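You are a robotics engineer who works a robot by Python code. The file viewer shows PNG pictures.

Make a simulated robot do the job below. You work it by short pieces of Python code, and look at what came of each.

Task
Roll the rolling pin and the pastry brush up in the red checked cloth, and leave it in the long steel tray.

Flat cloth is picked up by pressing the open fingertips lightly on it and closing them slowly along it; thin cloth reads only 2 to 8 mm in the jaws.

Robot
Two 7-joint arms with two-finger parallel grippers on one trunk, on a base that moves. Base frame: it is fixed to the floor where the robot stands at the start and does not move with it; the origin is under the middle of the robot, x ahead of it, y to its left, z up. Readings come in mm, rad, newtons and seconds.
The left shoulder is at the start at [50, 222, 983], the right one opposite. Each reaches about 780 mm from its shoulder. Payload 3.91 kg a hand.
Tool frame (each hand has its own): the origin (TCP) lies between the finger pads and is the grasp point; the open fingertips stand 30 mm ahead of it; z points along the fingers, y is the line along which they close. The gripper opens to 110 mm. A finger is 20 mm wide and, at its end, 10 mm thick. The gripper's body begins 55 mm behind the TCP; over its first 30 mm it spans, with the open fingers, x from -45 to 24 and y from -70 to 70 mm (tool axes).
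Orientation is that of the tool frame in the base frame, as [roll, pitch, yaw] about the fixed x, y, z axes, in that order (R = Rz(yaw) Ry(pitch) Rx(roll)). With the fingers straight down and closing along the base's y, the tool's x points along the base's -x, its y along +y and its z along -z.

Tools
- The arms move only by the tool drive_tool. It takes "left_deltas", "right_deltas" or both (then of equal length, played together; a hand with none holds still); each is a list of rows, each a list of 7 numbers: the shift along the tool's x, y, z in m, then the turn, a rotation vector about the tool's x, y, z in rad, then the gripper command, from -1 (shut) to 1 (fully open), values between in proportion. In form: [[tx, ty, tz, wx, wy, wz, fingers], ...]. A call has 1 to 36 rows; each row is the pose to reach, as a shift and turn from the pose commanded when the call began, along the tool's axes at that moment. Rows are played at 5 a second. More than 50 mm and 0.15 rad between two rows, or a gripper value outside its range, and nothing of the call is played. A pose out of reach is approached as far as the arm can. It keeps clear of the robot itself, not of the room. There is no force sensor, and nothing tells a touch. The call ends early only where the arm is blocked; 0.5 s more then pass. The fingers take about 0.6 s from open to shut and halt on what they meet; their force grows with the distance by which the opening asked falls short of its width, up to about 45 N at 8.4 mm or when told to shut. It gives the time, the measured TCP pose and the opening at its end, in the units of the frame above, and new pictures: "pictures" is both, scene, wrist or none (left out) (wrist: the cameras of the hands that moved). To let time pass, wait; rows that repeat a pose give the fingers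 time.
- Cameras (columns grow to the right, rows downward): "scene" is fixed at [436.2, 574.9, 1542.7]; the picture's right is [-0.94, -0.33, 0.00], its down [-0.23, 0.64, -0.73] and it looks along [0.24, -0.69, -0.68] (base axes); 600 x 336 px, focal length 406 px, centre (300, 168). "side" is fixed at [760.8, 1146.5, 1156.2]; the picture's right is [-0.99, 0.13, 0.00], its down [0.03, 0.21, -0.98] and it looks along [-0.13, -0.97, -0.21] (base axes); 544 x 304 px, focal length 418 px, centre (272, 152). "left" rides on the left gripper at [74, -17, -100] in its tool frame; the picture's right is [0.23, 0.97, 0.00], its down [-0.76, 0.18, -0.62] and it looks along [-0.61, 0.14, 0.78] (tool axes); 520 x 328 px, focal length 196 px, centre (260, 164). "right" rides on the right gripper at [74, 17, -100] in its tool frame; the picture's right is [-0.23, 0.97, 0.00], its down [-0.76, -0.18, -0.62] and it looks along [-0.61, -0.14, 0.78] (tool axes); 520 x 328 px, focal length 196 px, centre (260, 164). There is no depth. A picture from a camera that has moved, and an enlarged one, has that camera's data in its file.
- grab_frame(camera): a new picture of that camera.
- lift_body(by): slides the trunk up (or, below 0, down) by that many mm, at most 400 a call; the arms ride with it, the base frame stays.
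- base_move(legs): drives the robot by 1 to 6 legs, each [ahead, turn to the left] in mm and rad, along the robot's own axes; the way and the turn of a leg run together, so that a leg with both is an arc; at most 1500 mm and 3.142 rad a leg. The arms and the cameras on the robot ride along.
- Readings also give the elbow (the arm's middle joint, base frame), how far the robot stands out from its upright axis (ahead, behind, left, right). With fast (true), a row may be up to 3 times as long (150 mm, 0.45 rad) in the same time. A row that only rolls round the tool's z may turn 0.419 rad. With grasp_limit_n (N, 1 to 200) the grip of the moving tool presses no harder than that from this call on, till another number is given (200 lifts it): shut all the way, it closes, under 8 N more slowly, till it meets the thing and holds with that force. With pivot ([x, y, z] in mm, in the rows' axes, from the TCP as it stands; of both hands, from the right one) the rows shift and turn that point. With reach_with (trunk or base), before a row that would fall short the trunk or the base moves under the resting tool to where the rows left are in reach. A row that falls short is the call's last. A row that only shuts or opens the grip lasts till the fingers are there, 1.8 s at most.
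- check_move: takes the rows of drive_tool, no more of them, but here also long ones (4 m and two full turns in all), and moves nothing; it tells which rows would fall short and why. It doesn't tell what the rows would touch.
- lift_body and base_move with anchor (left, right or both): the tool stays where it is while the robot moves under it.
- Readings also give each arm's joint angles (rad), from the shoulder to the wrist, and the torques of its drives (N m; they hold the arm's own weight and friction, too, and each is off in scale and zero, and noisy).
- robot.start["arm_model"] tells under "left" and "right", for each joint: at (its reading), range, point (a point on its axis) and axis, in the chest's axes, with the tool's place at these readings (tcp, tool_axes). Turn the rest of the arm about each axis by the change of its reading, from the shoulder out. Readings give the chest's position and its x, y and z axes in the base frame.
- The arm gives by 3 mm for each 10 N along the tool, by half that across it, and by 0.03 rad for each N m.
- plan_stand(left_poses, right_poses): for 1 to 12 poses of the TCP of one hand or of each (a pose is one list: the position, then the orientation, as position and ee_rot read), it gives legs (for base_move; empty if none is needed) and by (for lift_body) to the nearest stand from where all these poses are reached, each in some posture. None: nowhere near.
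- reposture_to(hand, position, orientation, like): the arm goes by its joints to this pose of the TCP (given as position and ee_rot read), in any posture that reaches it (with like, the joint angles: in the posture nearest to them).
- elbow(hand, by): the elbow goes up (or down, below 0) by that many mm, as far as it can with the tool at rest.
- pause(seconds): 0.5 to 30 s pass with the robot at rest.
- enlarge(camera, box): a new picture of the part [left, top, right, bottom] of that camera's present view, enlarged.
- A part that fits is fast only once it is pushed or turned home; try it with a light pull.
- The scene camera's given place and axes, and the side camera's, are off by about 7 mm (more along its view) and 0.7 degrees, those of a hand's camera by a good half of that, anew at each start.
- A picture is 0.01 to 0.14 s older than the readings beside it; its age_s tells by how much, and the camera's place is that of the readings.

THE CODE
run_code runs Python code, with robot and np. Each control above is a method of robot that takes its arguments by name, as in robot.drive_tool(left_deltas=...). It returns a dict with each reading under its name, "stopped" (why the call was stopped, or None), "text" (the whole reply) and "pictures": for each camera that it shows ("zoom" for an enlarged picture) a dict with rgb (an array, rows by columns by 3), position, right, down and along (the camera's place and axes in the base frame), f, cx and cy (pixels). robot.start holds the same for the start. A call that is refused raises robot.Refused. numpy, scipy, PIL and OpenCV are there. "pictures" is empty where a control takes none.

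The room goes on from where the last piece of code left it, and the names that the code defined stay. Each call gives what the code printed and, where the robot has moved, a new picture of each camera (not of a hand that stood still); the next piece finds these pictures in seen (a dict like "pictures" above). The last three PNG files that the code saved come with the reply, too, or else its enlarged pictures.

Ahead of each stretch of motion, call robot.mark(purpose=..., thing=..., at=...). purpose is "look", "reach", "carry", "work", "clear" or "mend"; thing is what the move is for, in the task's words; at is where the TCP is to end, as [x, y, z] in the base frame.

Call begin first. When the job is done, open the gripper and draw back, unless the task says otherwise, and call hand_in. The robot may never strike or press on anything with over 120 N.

Request:
begin()

```text
The code runs in /workdir/runs/start0.
clock: 0.0
left_position: [391.1, 103.8, 1003.2]
left_ee_rot: [-3.14, 0.0, -3.14]
left_finger_gap: 110.3
left_joint angles: [1.967, 0.531, -1.367, 1.698, -1.159, 1.911, -1.864]
left_joint torques: [11.12, -0.5, 4.19, -2.06, 0.1, 0.0, 0.05]
left_elbow: [292.6, 356.4, 1090.1]
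right_position: [344.2, -209.8, 1051.6]
right_ee_rot: [-3.141, 0.001, -3.141]
right_finger_gap: 109.9
right_joint angles: [2.203, 0.853, -1.456, 1.813, -0.977, 2.011, -2.019]
right_joint torques: [6.74, -3.44, 3.14, -1.35, 0.0, 0.14, 0.04]
right_elbow: [221.3, -432.0, 1108.7]
trunk travel left (down, up): [-225.0, 257.0]
robot x, y, heading: [2.7, -2.5, 0.001]
stands out: [435.0, 293.0, 421.0, 498.0]
chest position: [-0.7, 0.2, 984.2]
chest axes: [[1.0, 0.0, 0.0], [0.0, 1.0, 0.0], [0.0, 0.0, 1.0]]
at 0 s; pictures: scene, right, left, side
```

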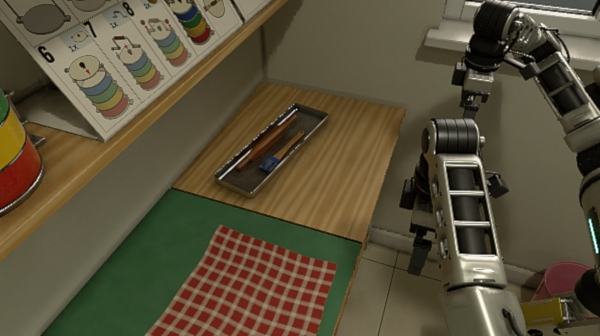

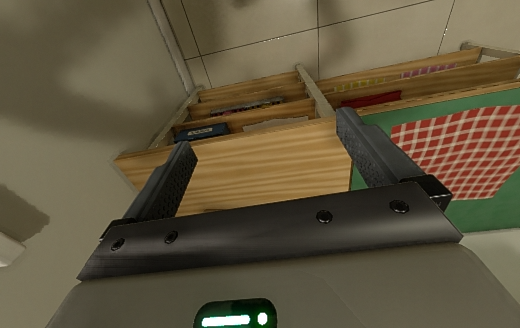

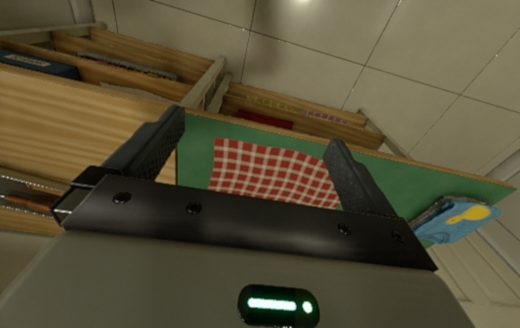

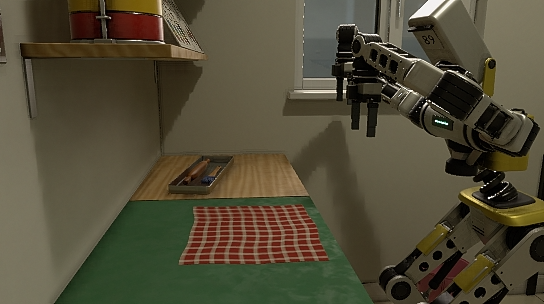

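```python
import numpy as np, json
from PIL import Image
print({k:(v if k not in('pictures','arm_model','text') else None) for k,v in robot.start.items()})
print(robot.start['arm_model'])
for c,p in robot.start['pictures'].items():
    print(c,{k:v for k,v in p.items() if k!='rgb'})
a=robot.enlarge(camera='scene',box=[200,90,350,210])
b=robot.enlarge(camera='side',box=[150,140,270,210])
c=robot.enlarge(camera='side',box=[160,185,350,285])
for i,z in enumerate([a,b,c]):
    print(z['text']); print(z['pictures']['zoom']['rgb'].shape)
```

```text
{'stopped': None, 'text': None, 'clock': 0.0, 'left_position': [391.1, 103.8, 1003.2], 'left_ee_rot': [-3.14, 0.0, -3.14], 'left_finger_gap': 110.3, 'left_joint angles': [1.967, 0.531, -1.367, 1.698, -1.159, 1.911, -1.864], 'left_joint torques': [11.12, -0.5, 4.19, -2.06, 0.1, 0.0, 0.05], 'left_elbow': [292.6, 356.4, 1090.1], 'right_position': [344.2, -209.8, 1051.6], 'right_ee_rot': [-3.141, 0.001, -3.141], 'right_finger_gap': 109.9, 'right_joint angles': [2.203, 0.853, -1.456, 1.813, -0.977, 2.011, -2.019], 'right_joint torques': [6.74, -3.44, 3.14, -1.35, 0.0, 0.14, 0.04], 'right_elbow': [221.3, -432.0, 1108.7], 'trunk travel left (down, up)': [-225.0, 257.0], 'robot x, y, heading': [2.7, -2.5, 0.001], 'stands out': [435.0, 293.0, 421.0, 498.0], 'chest position': [-0.7, 0.2, 984.2], 'chest axes': [[1.0, 0.0, 0.0], [0.0, 1.0, 0.0], [0.0, 0.0, 1.0]], 'pictures': None, 'arm_model': None}
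{'left': {'at': [1.96699, 0.5311, -1.36607, 1.69873, -1.15838, 1.91026, -1.86454], 'range': [[-1.15192, 2.96706], [-0.40143, 2.56563], [-2.56563, 2.56563], [0.03491, 2.51327], [-2.86234, 2.86234], [-2.00713, 2.00713], [-3.00197, 3.00197]], 'point': [[50.0, 157.8, 0.0], [50.0, 222.2, 0.0], [121.0, 267.5, 29.7], [294.3, 356.1, 106.6], [336.3, 280.8, 144.9], [390.1, 104.2, 210.2], [390.1, 104.2, 155.2]], 'axis': [[0.0, -1.0, 0.0], [-0.3859, 0.0, 0.9225], [-0.7955, -0.5065, -0.3327], [0.4728, -0.1754, -0.8635], [-0.2744, 0.902, -0.3334], [0.9567, 0.2912, 0.0005], [-0.0006, 0.0002, 1.0]], 'slides': [False, False, False, False, False, False, False], 'tcp': [390.2, 104.2, 20.2], 'tool_axes': [[-1.0, -0.0017, -0.0006], [-0.0017, 1.0, -0.0002], [0.0006, -0.0002, -1.0]]}, 'right': {'at': [2.20226, 0.85259, -1.45491, 1.81322, -0.97826, 2.00992, -2.0197], 'range': [[-1.15192, 2.96706], [-0.40143, 2.56563], [-2.56563, 2.56563], [0.03491, 2.51327], [-2.86234, 2.86234], [-2.00713, 2.00713], [-3.00197, 3.00197]], 'point': [[50.0, -157.8, 0.0], [50.0, -222.2, 0.0], [97.4, -289.5, 34.7], [218.8, -433.3, 126.3], [267.8, -369.6, 175.6], [344.7, -210.0, 259.1], [344.7, -209.9, 204.1]], 'axis': [[0.0, -1.0, 0.0], [0.5903, 0.0, -0.8072], [0.5311, -0.753, 0.3884], [-0.6566, -0.0761, 0.7504], [0.3924, 0.8152, 0.4259], [-0.901, 0.4338, -0.0002], [0.0005, 0.0007, -1.0]], 'slides': [False, False, False, False, False, False, False], 'tcp': [344.8, -209.8, 69.1], 'tool_axes': [[-1.0, -0.0002, -0.0005], [-0.0002, 1.0, 0.0007], [0.0005, 0.0007, -1.0]]}}
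scene {'position': array([ 436.2,  574.9, 1542.7]), 'right': array([-0.943 , -0.3327,  0.    ]), 'down': array([-0.2267,  0.6425, -0.732 ]), 'along': array([ 0.2436, -0.6903, -0.6813]), 'f': 406.4, 'cx': 300.0, 'cy': 168.0, 'age_s': 0.109}
right {'position': array([ 271.8, -192.4, 1153.5]), 'right': array([0.2275, 0.9738, 0.0017]), 'down': array([ 0.7618, -0.1791,  0.6226]), 'along': array([ 0.6065, -0.1404, -0.7825]), 'f': 196.5, 'cx': 260.0, 'cy': 164.0, 'age_s': 0.113}
left {'position': array([ 316.7,   86.3, 1103.4]), 'right': array([-0.2288,  0.9734, -0.    ]), 'down': array([0.7608, 0.1788, 0.6237]), 'along': array([ 0.6072,  0.1427, -0.7816]), 'f': 196.5, 'cx': 260.0, 'cy': 164.0, 'age_s': 0.098}
side {'position': array([ 760.8, 1146.5, 1156.2]), 'right': array([-0.9916,  0.1293,  0.    ]), 'down': array([ 0.0275,  0.2105, -0.9772]), 'along': array([-0.1264, -0.969 , -0.2123]), 'f': 417.6, 'cx': 272.0, 'cy': 152.0, 'age_s': 0.092}
2.80 times; it has an f, cx and cy of its own
(336, 600, 3)
4.34 times; it has an f, cx and cy of its own
(304, 544, 3)
2.86 times; it has an f, cx and cy of its own
(304, 544, 3)
at 0 s; pictures: 002_zoom.png, 003_zoom.png, 004_zoom.png
```

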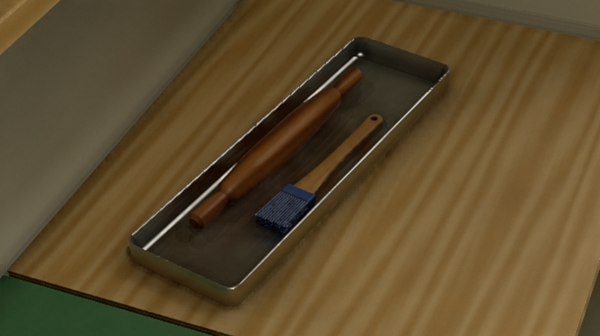

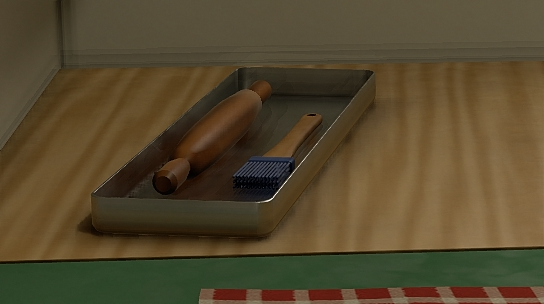

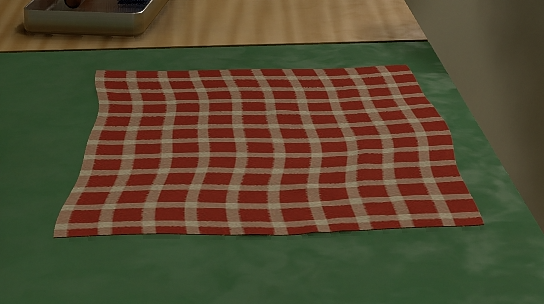

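```python
def ray(p,u,v):
    d=np.array(p['along'])+np.array(p['right'])*(u-p['cx'])/p['f']+np.array(p['down'])*(v-p['cy'])/p['f']
    return np.array(p['position'],float), d/np.linalg.norm(d)
def onz(p,u,v,z):
    o,d=ray(p,u,v); return o+d*(z-o[2])/d[2]
def tri(*obs):
    A=np.zeros((3,3));b=np.zeros(3);R=[]
    for p,u,v in obs:
        o,d=ray(p,u,v);M=np.eye(3)-np.outer(d,d);A+=M;b+=M@o;R.append((o,M))
    x=np.linalg.solve(A,b)
    return x.round(1),[round(float(np.linalg.norm(M@(x-o))),1) for o,M in R]
def proj(p,X):
    d=np.array(X,float)-p['position'];z=d@p['along']
    return (p['cx']+p['f']*(d@p['right'])/z, p['cy']+p['f']*(d@p['down'])/z)
S0=robot.start['pictures']
za,zb,zc=[z['pictures']['zoom'] for z in (a,b,c)]
print({k:v for k,v in za.items() if k!='rgb'})
print('pin near end',tri((za,197,222),(zb,162,184)))
print('pin far end',tri((za,357,74),(zb,264,87)))
print('brush hole',tri((za,375,119),(zb,312,116)))
print('tray corners rim',tri((za,130,240),(zb,92,195)),tri((za,234,290),(zb,266,203)),tri((za,449,68),(zb,375,70)),tri((za,358,37),(zb,238,68)))
print('cloth far corners',tri((S0['scene'],220,225),(zc,96,71)),tri((S0['scene'],336,263),(zc,407,66)))
print('table corner', tri((S0['scene'],361,242),(zc,427,40)))
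d=robot.enlarge(camera='scene',box=[130,200,380,336])
e=robot.enlarge(camera='scene',box=[205,125,305,200])
f=robot.enlarge(camera='scene',box=[250,95,340,165])
zd,ze,zf=[z['pictures']['zoom'] for z in (d,e,f)]
```

```text
{'position': array([ 436.2,  574.9, 1542.7]), 'right': array([-0.943 , -0.3327,  0.    ]), 'down': array([-0.2267,  0.6425, -0.732 ]), 'along': array([ 0.2436, -0.6903, -0.6813]), 'f': 1137.8, 'cx': 370.0, 'cy': 218.4, 'age_s': 0.109}
pin near end (array([ 867.1, -133.4,  785. ]), [2.4, 2.4])
pin far end (array([ 800.1, -408.5,  790.3]), [1.7, 1.7])
brush hole (array([ 759.4, -354.1,  776.8]), [1.5, 1.5])
tray corners rim (array([910.5, -80.8, 794.3]), [2.1, 2.1]) (array([791.8, -56.5, 791.4]), [2.1, 2.1]) (array([ 703.1, -447.3,  794.5]), [0.5, 0.5]) (array([ 823.9, -476. ,  792.4]), [2.4, 2.4])
cloth far corners (array([831.6,  44.9, 766.9]), [2.0, 2.0]) (array([533.6,  54.1, 762.8]), [0.6, 0.6])
table corner (array([495.3, -22.8, 762.1]), [0.9, 0.9])
at 0 s; pictures: 005_zoom.png, 006_zoom.png, 007_zoom.png
```

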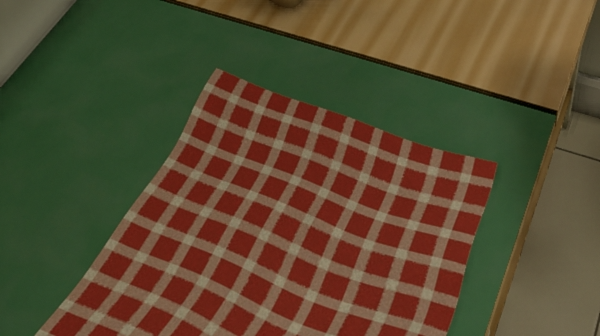

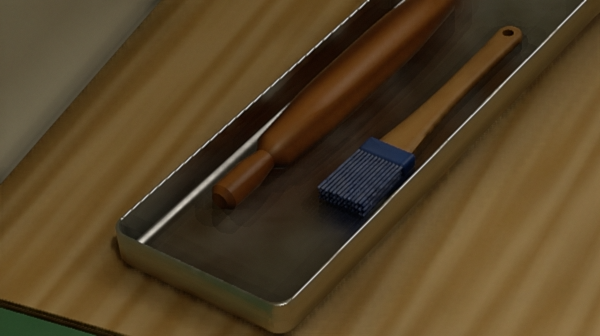

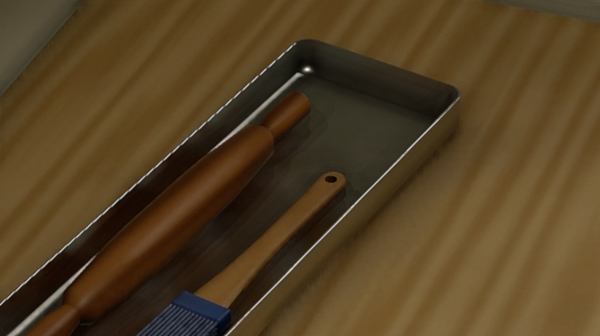

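```python
import cv2
for uv in [(54,237),(483,224),(96,71),(407,66),(447,122),(98,108)]:
    print(uv,onz(zc,*uv,764).round())
for uv in [(217,68),(497,163)]:
    print(uv,onz(zd,*uv,764).round())
def topview(p,z,x0,x1,y0,y1,s=1.5):
    # picture: up = +x, left = +y
    xs=np.arange(x1,x0,-1/s);ys=np.arange(y1,y0,-1/s)
    X,Y=np.meshgrid(xs,ys,indexing='ij')
    D=np.stack([X,Y,np.full_like(X,z)],-1)-p['position']
    zz=D@p['along'];u=p['cx']+p['f']*(D@p['right'])/zz;v=p['cy']+p['f']*(D@p['down'])/zz
    u[zz<1]=-10
    im=cv2.remap(p['rgb'],(u-0.5).astype('f4'),(v-0.5).astype('f4'),cv2.INTER_CUBIC)
    im=np.ascontiguousarray(im)
    for x in range(int(np.ceil(x0/50)*50),int(x1),50):
        r=int((x1-x)*s);cv2.line(im,(0,r),(im.shape[1],r),(255,255,0),1) if x%100==0 else cv2.line(im,(0,r),(12,r),(255,255,0),1);cv2.putText(im,str(x),(2,r-2),0,0.4,(255,255,255),1)
    for y in range(int(np.ceil(y0/50)*50),int(y1),50):
        c=int((y1-y)*s);cv2.line(im,(c,0),(c,im.shape[0]),(255,255,0),1) if y%100==0 else cv2.line(im,(c,0),(c,12),(255,255,0),1);cv2.putText(im,str(y),(c+2,12),0,0.4,(255,255,255),1)
    return im
Image.fromarray(topview(S0['scene'],764,400,1050,-600,600,0.9)).save('t1.png')
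Image.fromarray(topview(S0['side'],764,400,1050,-600,600,0.9)).save('t2.png')
Image.fromarray(topview(S0['left'],764,400,1050,-600,800,0.8)).save('t3.png')
```

```text
(54, 237) [845. 371. 764.]
(483, 224) [547. 391. 764.]
(96, 71) [834.  33. 764.]
(407, 66) [534.  58. 764.]
(447, 122) [528. 203. 764.]
(98, 108) [827. 131. 764.]
(217, 68) [831.  42. 764.]
(497, 163) [531.  56. 764.]
at 0 s; pictures: t1.png, t2.png, t3.png
```

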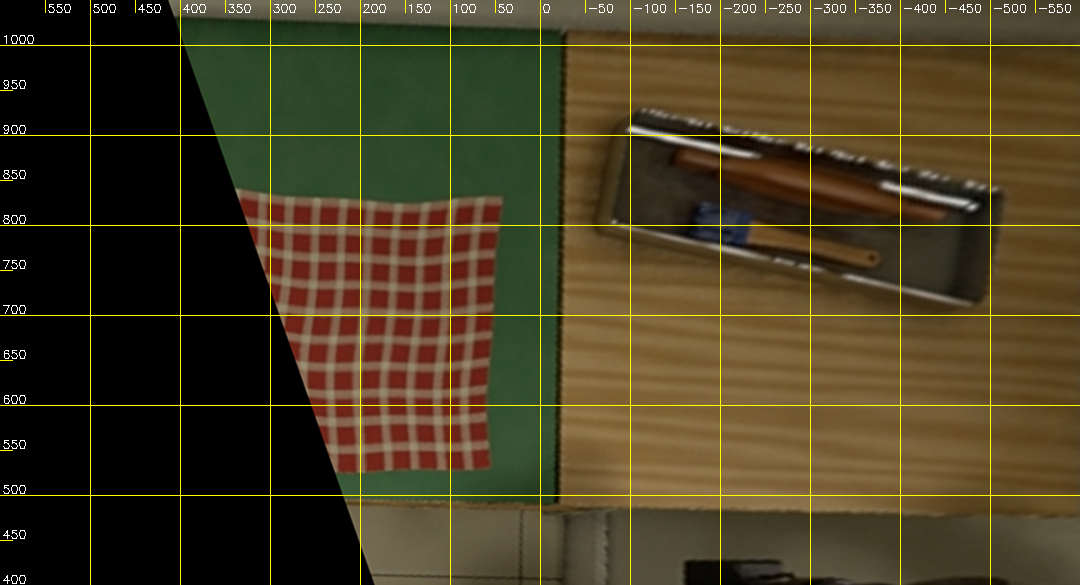

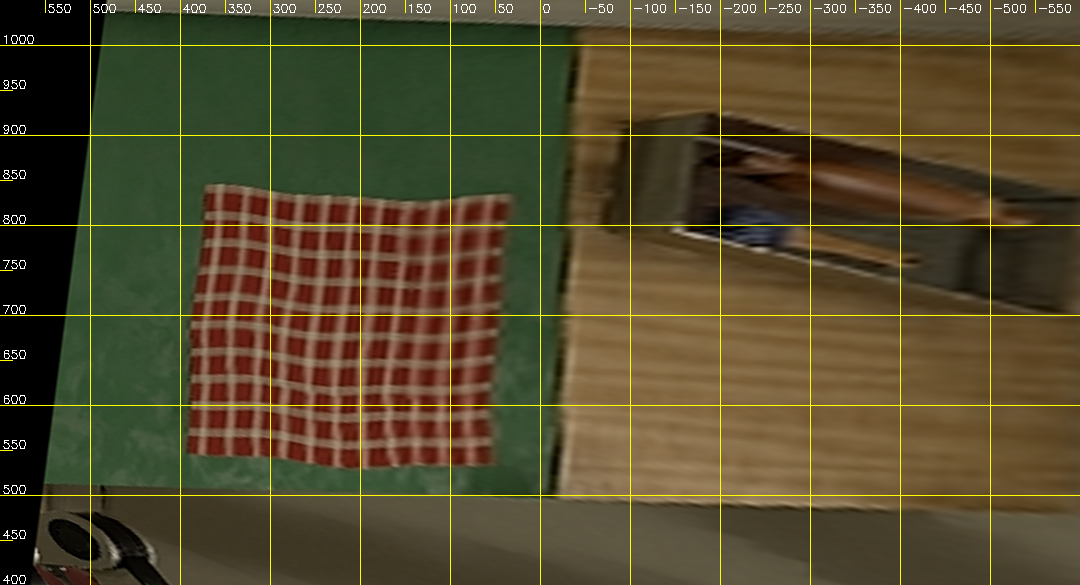

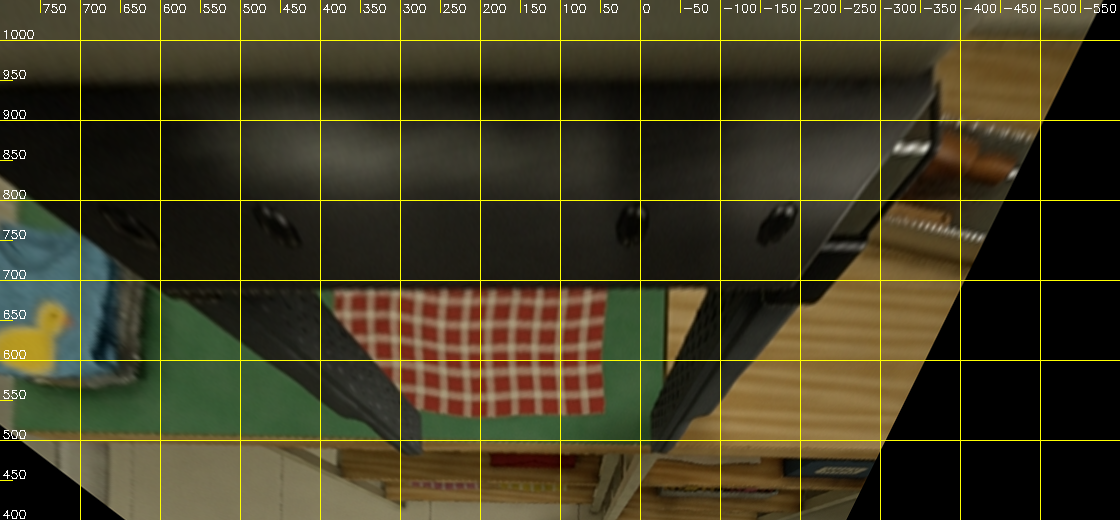

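```python
from scipy.spatial.transform import Rotation as Rot
def RM(rpy): return Rot.from_euler('xyz',rpy).as_matrix()
def RPY(R): return Rot.from_matrix(R).as_euler('xyz').tolist()
Rx=lambda a:Rot.from_rotvec([a,0,0]).as_matrix()
Ry=lambda a:Rot.from_rotvec([0,a,0]).as_matrix()
Rz=lambda a:Rot.from_rotvec([0,0,a]).as_matrix()
R0=np.diag([-1.,1,-1])
D=np.pi/180
def pose(p,R): return [float(x) for x in p]+RPY(R)
# closing along base x: yaw +-90
for yaw in (90,-90):
    print('yaw',yaw,'tool x',(Rz(yaw*D)@R0)[:,0].round(2))
    print(robot.plan_stand(right_poses=[pose([833,-271,800],Rz((yaw-13.7)*D)@R0)])['text'])
    print(robot.plan_stand(right_poses=[pose([833,-271,800],Rz((yaw-13.7)*D)@R0),pose([680,215,800],Rz(yaw*D)@R0)])['text'])
    print(robot.plan_stand(left_poses=[pose([815,300,795],Rz(yaw*D)@R0)],right_poses=[pose([815,130,795],Rz(-yaw*D)@R0)])['text'])
g=robot.enlarge(camera='side',box=[340,160,544,304])
h=robot.enlarge(camera='side',box=[10,0,230,120])
i_=robot.enlarge(camera='right',box=[100,0,400,180])
```

```text
yaw 90 tool x [-0. -1.  0.]
legs: [[225.0, 0.0], [0.0, 0.524]]
by: 0.0
legs: [[225.0, 0.0], [0.0, 0.524]]
by: 0.0
legs: [[0.0, 0.644], [375.0, 0.0], [0.0, -0.644]]
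by: 0.0
yaw -90 tool x [-0.  1.  0.]
legs: [[225.0, 0.0], [0.0, 0.524]]
by: 0.0
legs: [[225.0, 0.0], [0.0, 0.524]]
by: 0.0
legs: [[0.0, 0.644], [375.0, 0.0], [0.0, -0.644]]
by: 0.0
at 0 s; pictures: scene, side, 014_zoom.png, 015_zoom.png, 016_zoom.png
```

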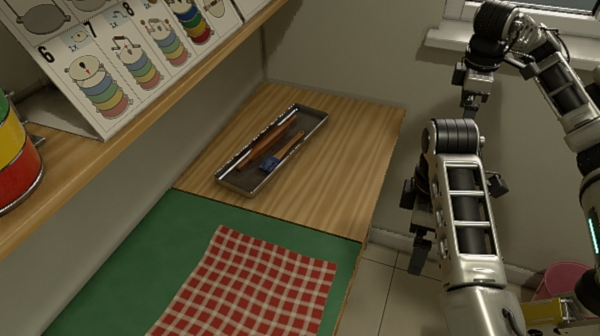

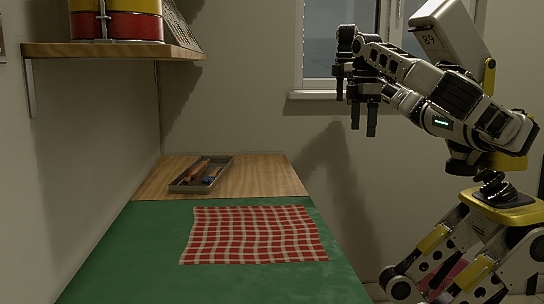

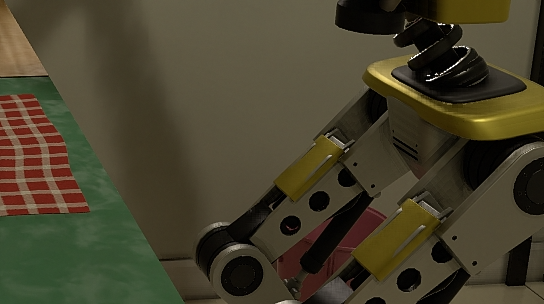

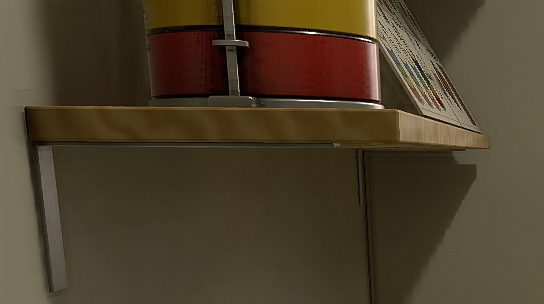

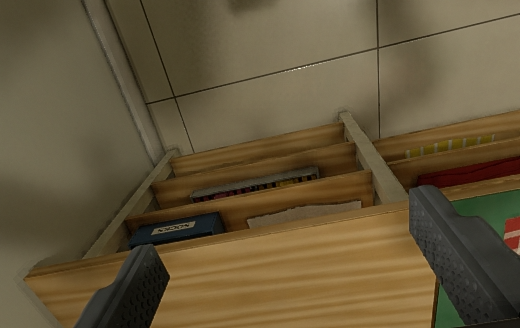

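```python
zg,zh,zi=[z['pictures']['zoom'] for z in (g,h,i_)]
def ony(p,u,v,y):
    o,d=ray(p,u,v); return o+d*(y-o[1])/d[1]
for y in (-100,-150,-200,-250): print('right knee',ony(zg,240,275,y).round(), ony(zg,217,275,y).round())
for y in (100,150,200): print('left hip',ony(zg,533,185,y).round())
for y in (-100,-150,-200): print('right hip',ony(zg,385,100,y).round())
print('rack feet',onz(zi,343,113,0).round(),onz(zi,172,151,0).round())
print('wall base',onz(zi,160,150,0).round(),onz(zi,90,0,0).round())
# shelf: front edge line from scene
def plane(p,uv1,uv2):
    o,d1=ray(p,*uv1);_,d2=ray(p,*uv2);n=np.cross(d1,d2);return o,n/np.linalg.norm(n)
o,n=plane(S0['scene'],(0,260),(288,0))
for uv in [(398,143),(490,149)]:
    o2,d=ray(zh,*uv);t=((o-o2)@n)/(d@n);print('shelf low front edge',(o2+t*d).round())
j=robot.enlarge(camera='left',box=[60,0,400,150]); zj=j['pictures']['zoom']
k=robot.enlarge(camera='right',box=[260,0,520,150]); zk=k['pictures']['zoom']
l=robot.enlarge(camera='scene',box=[330,200,600,336]); zl=l['pictures']['zoom']
```

```text
right knee [ 150. -100.  379.] [ 190. -100.  382.]
right knee [ 126. -150.  348.] [ 167. -150.  351.]
right knee [ 101. -200.  317.] [ 144. -200.  320.]
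right knee [  77. -250.  286.] [ 121. -250.  289.]
left hip [-180.  100.  612.]
left hip [-135.  150.  638.]
left hip [-90. 200. 664.]
right hip [ -74. -100.  672.]
right hip [-108. -150.  653.]
right hip [-141. -200.  633.]
rack feet [553. -48.   0.] [ 539. -610.    0.]
wall base [ 527. -647.    0.] [ 135. -658.    0.]
shelf low front edge [ 835.  422. 1162.]
shelf low front edge [ 794. -652. 1160.]
at 0 s; pictures: 018_zoom.png, 019_zoom.png, 020_zoom.png
```

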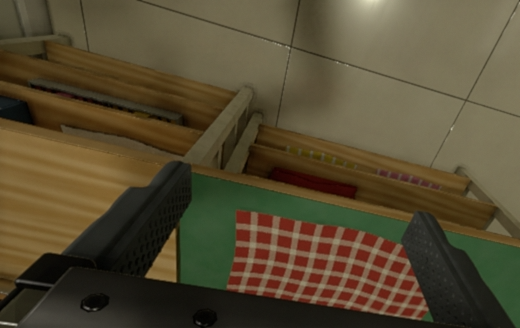

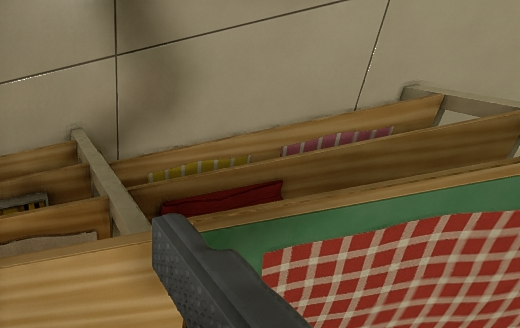

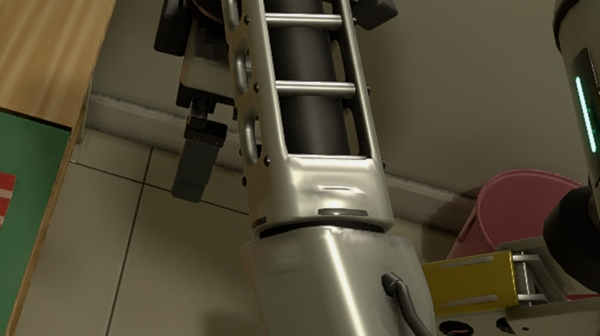

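```python
from scipy.optimize import least_squares
AM=robot.start['arm_model']
def fk(hand,q,pts=False):
    m=AM[hand];R=np.eye(3);t=np.zeros(3);P=[]
    for i in range(7):
        a=np.array(m['axis'][i]);a=a/np.linalg.norm(a);p=np.array(m['point'][i])
        P.append(R@p+t)
        Ri=Rot.from_rotvec(a*(q[i]-m['at'][i])).as_matrix()
        t=R@(p-Ri@p)+t;R=R@Ri
    T=R@np.array(m['tcp'])+t;Rt=R@np.array(m['tool_axes']).T
    return (T,Rt,P) if pts else (T,Rt)
def ik(hand,p,R,chest,head=0,q0=None,w=0.02):
    m=AM[hand];lo,hi=np.array(m['range']).T
    pc=Rz(-head)@(np.array(p,float)-chest);Rc=Rz(-head)@R
    q0=np.clip(np.array(m['at'] if q0 is None else q0),lo+0.051,hi-0.051)
    def f(q):
        T,Rt=fk(hand,q)
        return np.r_[(T-pc)/100,Rot.from_matrix(Rt@Rc.T).as_rotvec()*2,w*(q-q0)]
    s=least_squares(f,q0,bounds=(lo+0.05,hi-0.05),max_nfev=60)
    T,Rt,P=fk(hand,s.x,True)
    return s.x,np.linalg.norm(T-pc),np.linalg.norm(Rot.from_matrix(Rt@Rc.T).as_rotvec()),Rz(head)@P[3]+chest
for hand in('left','right'):
    print(hand,fk(hand,robot.start[hand+'_joint angles'])[0]+robot.start['chest position'])
# tilt>0: hand leans away from robot (rotation about +y)
def HR(yaw,tilt): return Ry(tilt*D)@Rz(yaw*D)@R0
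import time;t0=time.time()
for sy in (80,215):
  for cz in (984,1100):
    for xr in (600,680):
        out=[]
        for hand,y,yaw in(('left',300,-90),('right',130,90)):
            s=''
            for tl in (-55,-35,0,25,35,45,55):
                R=HR(yaw,tl);p=np.array([xr,y,790])-20*R[:,2]
                q,e,er,el=ik(hand,p,R,np.array([290,sy,cz]),w=0.005)
                s+=(' ok' if e<2 and er<0.02 else ' --')+'(%.1f)'%q[6]
            out.append(s)
        print(sy,cz,xr,'L',out[0],'| R',out[1])
print(time.time()-t0)
print('bucket',onz(zl,535,215,280).round(),onz(zl,480,200,280).round())
```

```text
left [ 389.74776147  104.6558555  1004.22606454]
right [ 343.86663755 -209.90248855 1053.30207397]
80 984 600 L  --(-2.2) --(-3.0) --(-3.0) --(-3.0) --(-3.0) --(-3.0) --(-3.0) | R  ok(-2.1) ok(-2.4) ok(-3.0) --(-3.0) --(-3.0) --(-3.0) --(-3.0)
80 984 680 L  --(-3.0) --(-3.0) --(-3.0) --(-3.0) --(-3.0) --(-3.0) --(-3.0) | R  ok(-2.3) ok(-2.6) --(-3.0) --(-3.0) --(-3.0) --(-3.0) --(-3.0)
80 1100 600 L  --(-2.2) --(-3.0) --(-3.0) --(-3.0) --(-3.0) --(-3.0) --(-3.0) | R  ok(-2.1) ok(-2.3) ok(-2.9) --(-3.0) --(-3.0) --(-3.0) --(-3.0)
80 1100 680 L  --(-2.5) ok(-3.0) --(-3.0) --(-3.0) --(-3.0) --(-3.0) --(-3.0) | R  ok(-2.2) ok(-2.5) --(-3.0) --(-3.0) --(-3.0) --(-3.0) --(-3.0)
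215 984 600 L  --(-2.1) --(-2.7) --(-3.0) --(-3.0) --(-3.0) --(-3.0) --(-3.0) | R  --(-2.1) --(-2.6) --(-3.0) --(-3.0) --(-3.0) --(-3.0) --(-3.0)
215 984 680 L  --(-2.5) ok(-2.8) --(-3.0) --(-3.0) --(-3.0) --(-3.0) --(-3.0) | R  --(-2.4) ok(-2.8) --(-3.0) --(-3.0) --(-3.0) --(-3.0) --(-3.0)
215 1100 600 L  ok(-2.0) ok(-2.3) ok(-3.0) --(-3.0) --(-3.0) --(-3.0) --(-3.0) | R  ok(-2.0) ok(-2.3) ok(-3.0) --(-3.0) --(-3.0) --(-3.0) --(-3.0)
215 1100 680 L  ok(-2.1) ok(-2.6) --(-3.0) --(-3.0) --(-3.0) --(-3.0) --(-3.0) | R  ok(-2.1) ok(-2.6) --(-3.0) --(-3.0) --(-3.0) --(-3.0) --(-3.0)
10.819100379943848
bucket [-203. -469.  280.] [-123. -470.  280.]
at 0 s; pictures: none, as the robot has not moved
```

```python
def HR(hand,tilt,splay=0,yaw=0):
    s=1 if hand=='left' else -1
    # cameras inward: left tool x=-Y, right tool x=+Y ; splay: wrist leans outward
    return Rz(yaw*D)@Ry(tilt*D)@Rx(-s*splay*D)@Rz(s*90*D)@R0
print(HR('left',0,15).round(2),HR('right',0,15).round(2))
TL=(-55,-35,0,25,35,45,55,65)
print(TL)
for sy in (60,140,215):
  for cz in (984,1080):
    for xr in (600,660):
        out=[]
        for hand,y in(('left',295),('right',135)):
            s='';q=np.array(AM[hand]['at']);q[6]=-0.3
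            res={}
            for seq in ((0,25,35,45,55,65),(-35,-55)):
              q=res[0][0] if 0 in res else q
              for tl in seq:
                R=HR(hand,tl,15);p=np.array([xr,y,790])-20*R[:,2]
                q,e,er,el=ik(hand,p,R,np.array([290,sy,cz]),q0=q,w=0.005)
                res[tl]=(q,e<2 and er<0.02,el)
            out.append(''.join('o' if res[t][1] else '-' for t in TL)+' el45 '+str(res[45][2].round()))
        print(sy,cz,xr,'L',out[0],'| R',out[1])
m=robot.enlarge(camera='side',box=[310,10,430,145])
n_=robot.enlarge(camera='scene',box=[380,0,560,140])
o_=robot.enlarge(camera='scene',box=[380,140,560,290])
```

```text
[[-0.   -1.    0.  ]
 [-0.97  0.   -0.26]
 [ 0.26 -0.   -0.97]] [[-0.    1.    0.  ]
 [ 0.97  0.    0.26]
 [ 0.26  0.   -0.97]]
(-55, -35, 0, 25, 35, 45, 55, 65)
60 984 600 L --oooooo el45 [516. 523. 974.] | R oooooooo el45 [ 632. -186.  928.]
60 984 660 L --oooooo el45 [554. 490. 968.] | R oooooooo el45 [ 635. -154.  940.]
60 1080 600 L --oooooo el45 [ 527.  510. 1037.] | R oooooooo el45 [ 619. -176.  975.]
60 1080 660 L oooooooo el45 [ 561.  475. 1026.] | R ooooooo- el45 [ 621. -138.  984.]
140 984 600 L --oooooo el45 [555. 567. 956.] | R --oooooo el45 [ 618. -179.  938.]
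140 984 660 L --oooooo el45 [582. 534. 954.] | R oooooooo el45 [ 628. -149.  946.]
140 1080 600 L --oooooo el45 [ 557.  555. 1012.] | R oooooooo el45 [ 606. -170.  977.]
140 1080 660 L oooooooo el45 [ 583.  520. 1008.] | R oooooooo el45 [ 619. -135.  990.]
215 984 600 L --oooooo el45 [589. 593. 934.] | R --oooooo el45 [ 592. -164.  956.]
215 984 660 L --oooooo el45 [608. 561. 939.] | R --oooooo el45 [ 610. -132.  959.]
215 1080 600 L --oooooo el45 [582. 583. 985.] | R --oooooo el45 [ 587. -153.  999.]
215 1080 660 L -ooooooo el45 [602. 548. 990.] | R -ooooooo el45 [ 606. -118. 1004.]
at 0 s; pictures: 021_zoom.png, 022_zoom.png, 023_zoom.png
```

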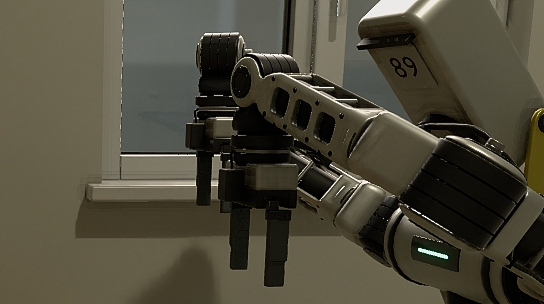

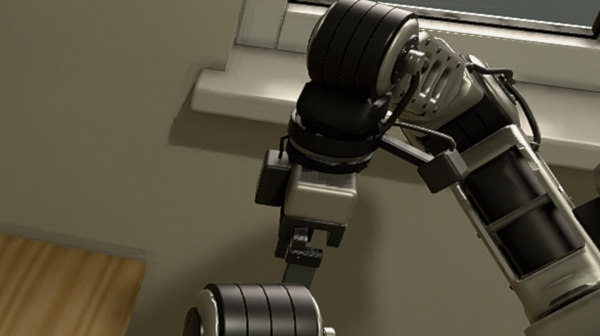

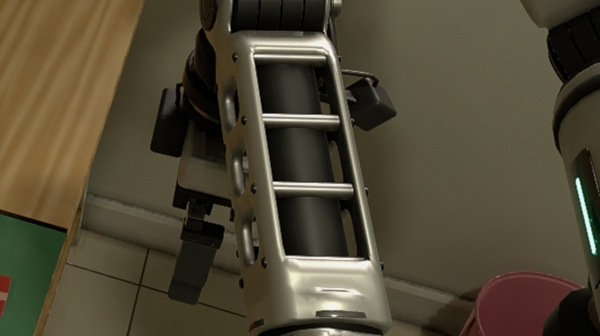

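```python
def rv(a,t):
    K=np.array([[0,-a[2],a[1]],[a[2],0,-a[0]],[-a[1],a[0],0]]);return np.eye(3)+np.sin(t)*K+(1-np.cos(t))*K@K
MD={}
for h_ in AM:
    m=AM[h_];A=np.array(m['axis']);A/=np.linalg.norm(A,axis=1)[:,None]
    MD[h_]=(A,np.array(m['point']),np.array(m['at']),np.array(m['tcp']),np.array(m['tool_axes']).T,np.array(m['range']))
def fkj(hand,q):
    A,P,at,tcp,Ta,_=MD[hand];R=np.eye(3);t=np.zeros(3);ps=np.zeros((7,3));ax=np.zeros((7,3))
    for i in range(7):
        ps[i]=R@P[i]+t;ax[i]=R@A[i];Ri=rv(A[i],q[i]-at[i]);t=R@(P[i]-Ri@P[i])+t;R=R@Ri
    T=R@tcp+t
    return T,R@Ta,np.vstack([np.cross(ax,T-ps).T/200,ax.T]),ps
def ik2(hand,p,R,chest,head=0,q0=None,it=40):
    lo,hi=MD[hand][5].T;pc=Rz(-head)@(np.array(p,float)-chest);Rc=Rz(-head)@R
    q=np.array(MD[hand][2] if q0 is None else q0,float)
    if q0 is None:q[6]=-0.3
    for k in range(it):
        T,Rt,J,ps=fkj(hand,q)
        e=np.r_[(pc-T)/200,Rot.from_matrix(Rc@Rt.T).as_rotvec()]
        Ji=J.T@np.linalg.inv(J@J.T+1e-3*np.eye(6))
        gq=np.exp(-(q-lo)/0.2)-np.exp(-(hi-q)/0.2)
        dq=Ji@e+(np.eye(7)-Ji@J)@gq*(0.3 if k<it-8 else 0)
        dq*=min(1,0.4/np.abs(dq).max());q=np.clip(q+dq,lo,hi)
    T,Rt,J,ps=fkj(hand,q)
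    err=np.linalg.norm(pc-T)+200*np.linalg.norm(Rot.from_matrix(Rc@Rt.T).as_rotvec())
    return q,err,np.minimum(q-lo,hi-q),Rz(head)@ps[3]+chest
def tipp(c,R,a=20): return np.array(c,float)-a*R[:,2]
KP=[('right','pin',[833,-271,806],HR('right',0,0,-13.7)),('right','pinup',[825,-271,870],HR('right',0,0,-13.7)),
('right','put',[672,215,806],HR('right',0,0)),('right','pinch',[548,95,794],HR('right',0,0)),('left','pinch',[548,335,794],HR('left',0,0))]
for h_,y,y2 in(('left',295,335),('right',135,95)):
    R=HR(h_,45,5);KP.append((h_,'fold',tipp([700,y2,800],R,30),R))
    for tl in(-35,55):
        R=HR(h_,tl,22);KP.append((h_,'s%d'%tl,tipp([660,y,790],R),R))
for st in [(250,40,0,984),(270,60,0,984),(270,60,0.06,984),(270,60,0,1030),(280,80,0,1030),(270,30,0.1,1030),(290,80,0.0,1060)]:
    s=''
    for h_,nm,p,R in KP:
        q,e,mg,el=ik2(h_,p,R,np.array([st[0],st[1],st[3]]),st[2])
        s+=' %s%s:%s'%(h_[0],nm,('%.2f(j%d)'%(mg.min(),mg.argmin()+1) if e<2 else 'X%.0f'%e))
    print(st,s)
```

```text
(250, 40, 0, 984)  rpin:0.50(j6) rpinup:0.41(j6) rput:0.02(j2) rpinch:0.47(j2) lpinch:0.15(j4) lfold:X19 ls-35:0.21(j4) ls55:0.03(j6) rfold:X44 rs-35:0.50(j4) rs55:0.18(j6)
(270, 60, 0, 984)  rpin:0.50(j6) rpinup:0.41(j6) rput:0.13(j2) rpinch:0.49(j4) lpinch:0.06(j4) lfold:0.02(j6) ls-35:0.11(j4) ls55:0.11(j6) rfold:X31 rs-35:0.38(j4) rs55:0.32(j6)
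(270, 60, 0.06, 984)  rpin:0.50(j6) rpinup:0.40(j6) rput:0.21(j2) rpinch:0.44(j4) lpinch:0.10(j4) lfold:X3 ls-35:0.15(j4) ls55:0.08(j6) rfold:0.07(j6) rs-35:0.33(j4) rs55:0.37(j6)
(270, 60, 0, 1030)  rpin:0.57(j6) rpinup:0.48(j6) rput:0.13(j2) rpinch:0.50(j4) lpinch:0.07(j4) lfold:0.08(j6) ls-35:0.15(j4) ls55:0.15(j6) rfold:X26 rs-35:0.41(j5) rs55:0.32(j6)
(280, 80, 0, 1030)  rpin:0.58(j6) rpinup:0.47(j6) rput:0.21(j2) rpinch:0.41(j4) lpinch:0.02(j4) lfold:0.12(j6) ls-35:0.09(j4) ls55:0.19(j6) rfold:0.11(j6) rs-35:0.33(j4) rs55:0.38(j6)
(270, 30, 0.1, 1030)  rpin:0.58(j6) rpinup:0.48(j6) rput:0.15(j2) rpinch:0.50(j2) lpinch:0.18(j4) lfold:X7 ls-35:0.26(j4) ls55:0.04(j6) rfold:0.09(j6) rs-35:0.42(j4) rs55:0.40(j6)
(290, 80, 0.0, 1060)  rpin:0.63(j6) rpinup:0.52(j6) rput:0.21(j2) rpinch:0.41(j4) lpinch:0.02(j4) lfold:0.17(j6) ls-35:0.10(j4) ls55:0.23(j6) rfold:0.18(j6) rs-35:0.27(j5) rs55:0.41(j6)
at 0 s; pictures: none, as the robot has not moved
```

```python
zm,zn,zo=[z['pictures']['zoom'] for z in (m_ for m_ in (robot.enlarge(camera='side',box=[330,80,400,145]),robot.enlarge(camera='scene',box=[440,70,510,130]),robot.enlarge(camera='scene',box=[385,220,455,285])))]
def finger_pts(r,hand):
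    p=np.array(r[hand+'_position']);R=RM(r[hand+'_ee_rot']);g=r[hand+'_finger_gap']/2
    out=[]
    for s in(-1,1):
        out.append([p+R@np.array([x,s*(g+t),30]) for x,t in((-10,0),(10,0),(10,10),(-10,10))])
    return out
def overlay(p,polys,sc=2,col=(0,255,0)):
    im=cv2.resize(p['rgb'],None,fx=sc,fy=sc,interpolation=cv2.INTER_CUBIC)
    im=np.clip(255*(im/255.)**0.7,0,255).astype('u1')
    for P in polys:
        uv=np.array([proj(p,x) for x in P])*sc
        if np.abs(uv).max()<1e5: cv2.polylines(im,[uv.round().astype('i4')],True,col,1)
    return im
F=finger_pts(robot.start,'left')+finger_pts(robot.start,'right')
Image.fromarray(overlay(zm,F)).save('c1.png')
Image.fromarray(np.vstack([overlay(zn,F,1.5),overlay(zo,F,1.5)])).save('c2.png')
Image.fromarray(np.vstack([overlay(S0['left'],F[:2]),overlay(S0['right'],F[2:]+[[[553,-48,0],[553,-48,740]]])])).save('c3.png')
```

```text
at 0 s; pictures: c1.png, c2.png, c3.png
```

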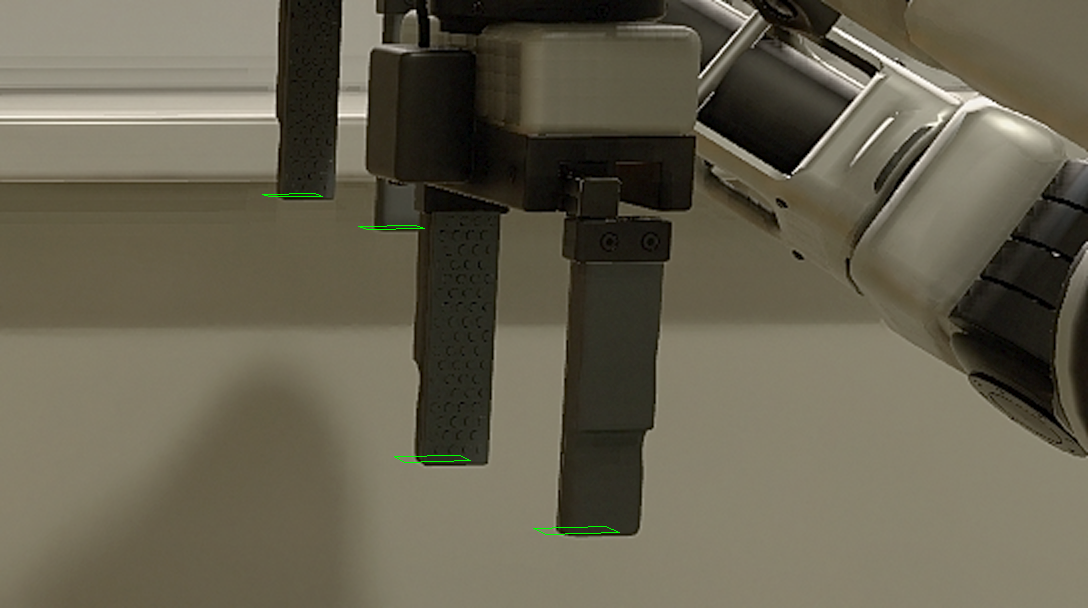

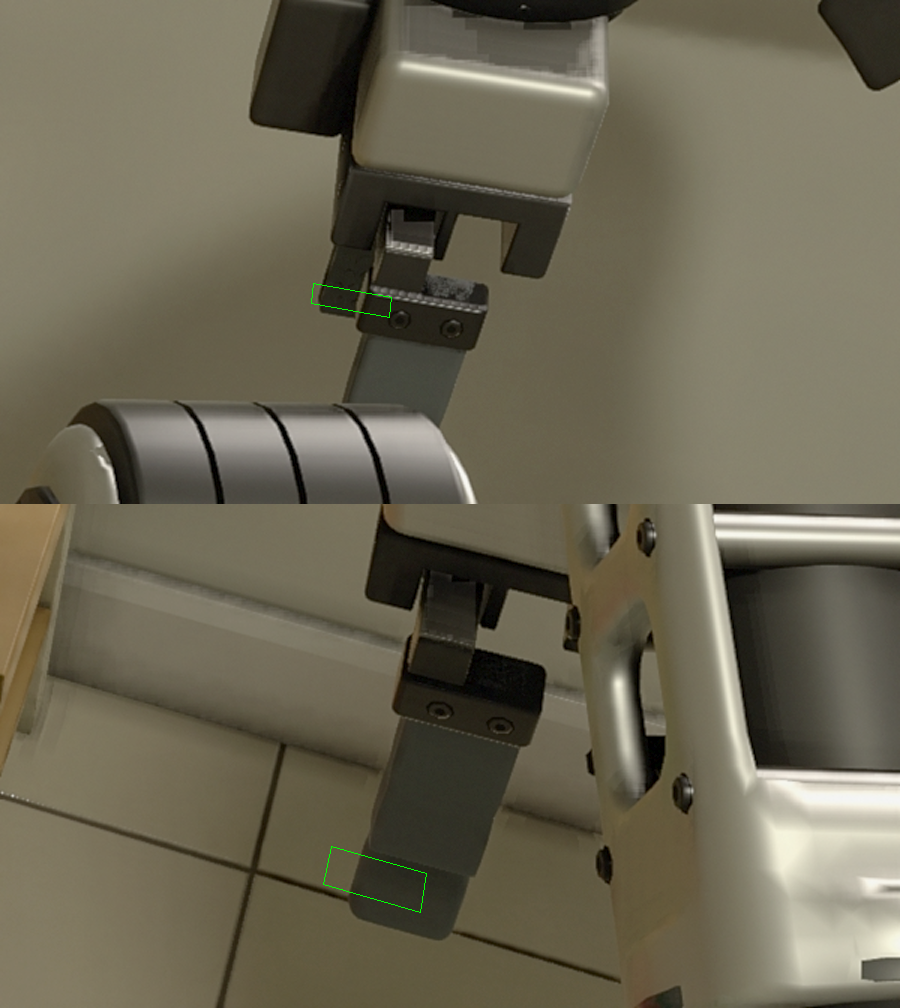

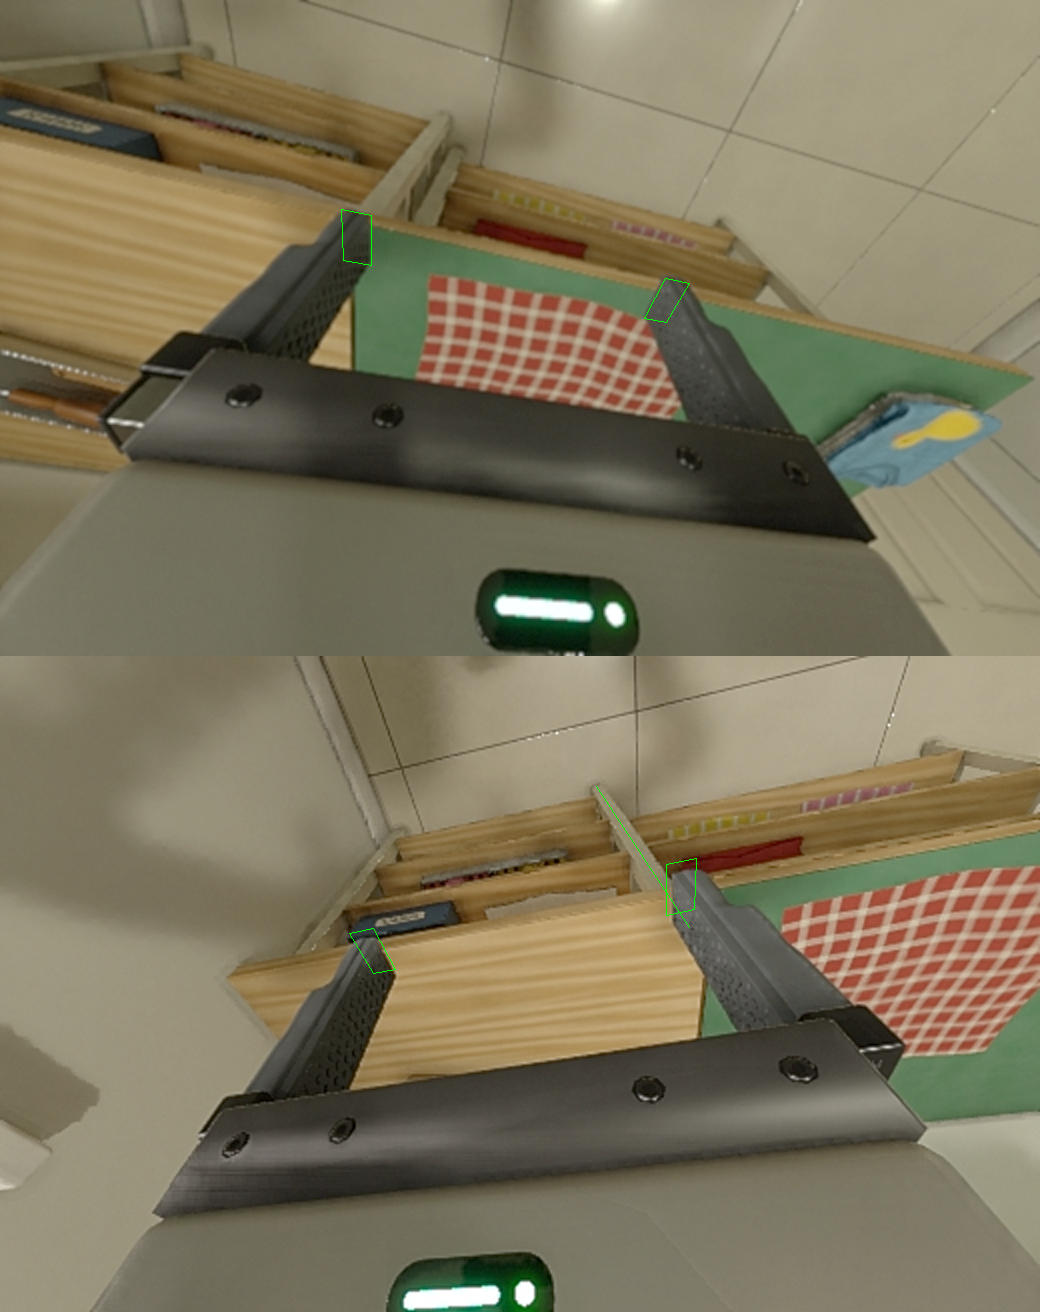

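```python
def arcs(s,legs):
    x,y,h=s
    for a,t in legs:
        if abs(t)<1e-6: x+=a*np.cos(h);y+=a*np.sin(h)
        else: x+=a/t*(np.sin(h+t)-np.sin(h));y+=-a/t*(np.cos(h+t)-np.cos(h))
        h+=t
    return np.array([x,y,h])
s=least_squares(lambda v:(arcs([2.7,-2.5,0.001],[[v[0],v[1]],[v[0],v[2]]])-[280,62,0.05])*[1,1,300],[143,0.4,-0.35]).x
legs=[[float(s[0]),float(s[1])],[float(s[0]),float(s[2])]];print(legs)
robot.mark(purpose='reach',thing='pastry brush',at=[634,-130,1050])
r=robot.base_move(legs=legs);print(r['text'])
```

```text
[[143.3482622717482, 0.4305524717034772], [143.3482622717482, -0.3815524717034772]]
clock: 7.1
left_position: [645.2, 202.5, 1003.2]
left_ee_rot: [-3.141, 0.0, -3.053]
left_finger_gap: 110.3
left_joint angles: [1.965, 0.532, -1.365, 1.7, -1.159, 1.909, -1.864]
left_joint torques: [10.96, -0.5, 4.07, -2.06, 0.07, 0.0, 0.07]
left_elbow: [528.9, 440.9, 1089.4]
right_position: [626.6, -114.7, 1050.9]
right_ee_rot: [-3.14, 0.001, -3.054]
right_finger_gap: 109.9
right_joint angles: [2.201, 0.853, -1.454, 1.813, -0.979, 2.011, -2.019]
right_joint torques: [6.54, -3.63, 3.31, -1.56, 0.01, 0.17, 0.03]
right_elbow: [520.5, -348.3, 1107.1]
trunk travel left (down, up): [-225.0, 257.0]
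robot x, y, heading: [265.3, 64.0, 0.085]
stands out: [435.0, 293.0, 421.0, 498.0]
chest position: [263.8, 63.9, 984.1]
chest axes: [[0.9961, 0.0877, 0.0], [-0.0877, 0.9961, 0.0], [0.0, 0.0, 1.0]]
stopped in leg 2: the robot was blocked (the scanner: something stands in the base's way); the commanded pose is now the measured one
at 7 s; pictures: scene, right, left, side
```

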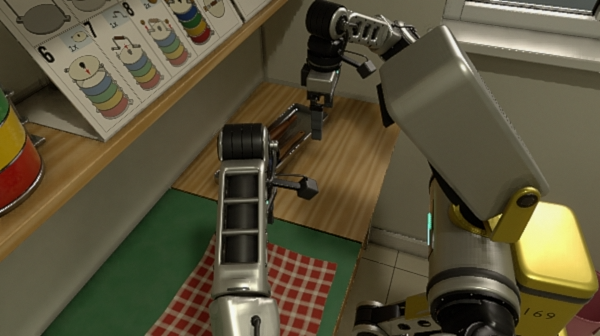

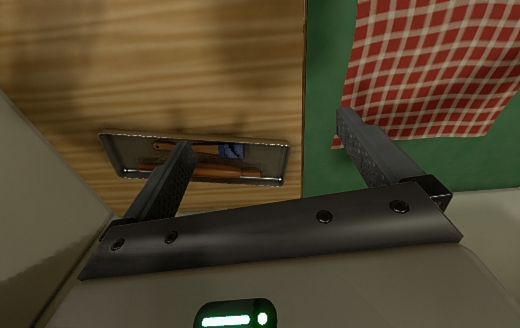

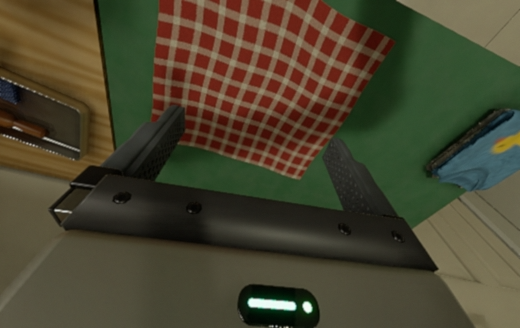

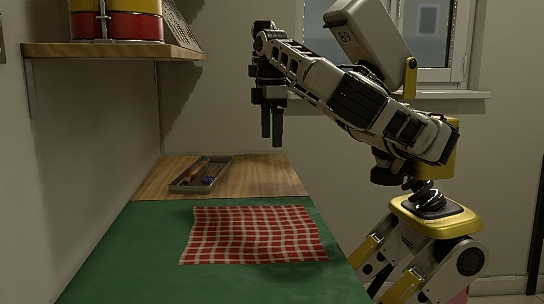

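```python
r1=r; S1=dict(seen)
def Z(cam,box): return robot.enlarge(camera=cam,box=box)['pictures']['zoom']
def show(p,name,sc=2,polys=[]):
    Image.fromarray(overlay(p,polys,sc)).save(name)
R1a=Z('right',[90,110,200,200]);R1b=Z('right',[190,115,300,200]);L1a=Z('left',[0,55,130,175])
show(R1a,'a.png');show(R1b,'b.png');show(L1a,'c.png')
```

```text
at 7 s; pictures: a.png, b.png, c.png
```

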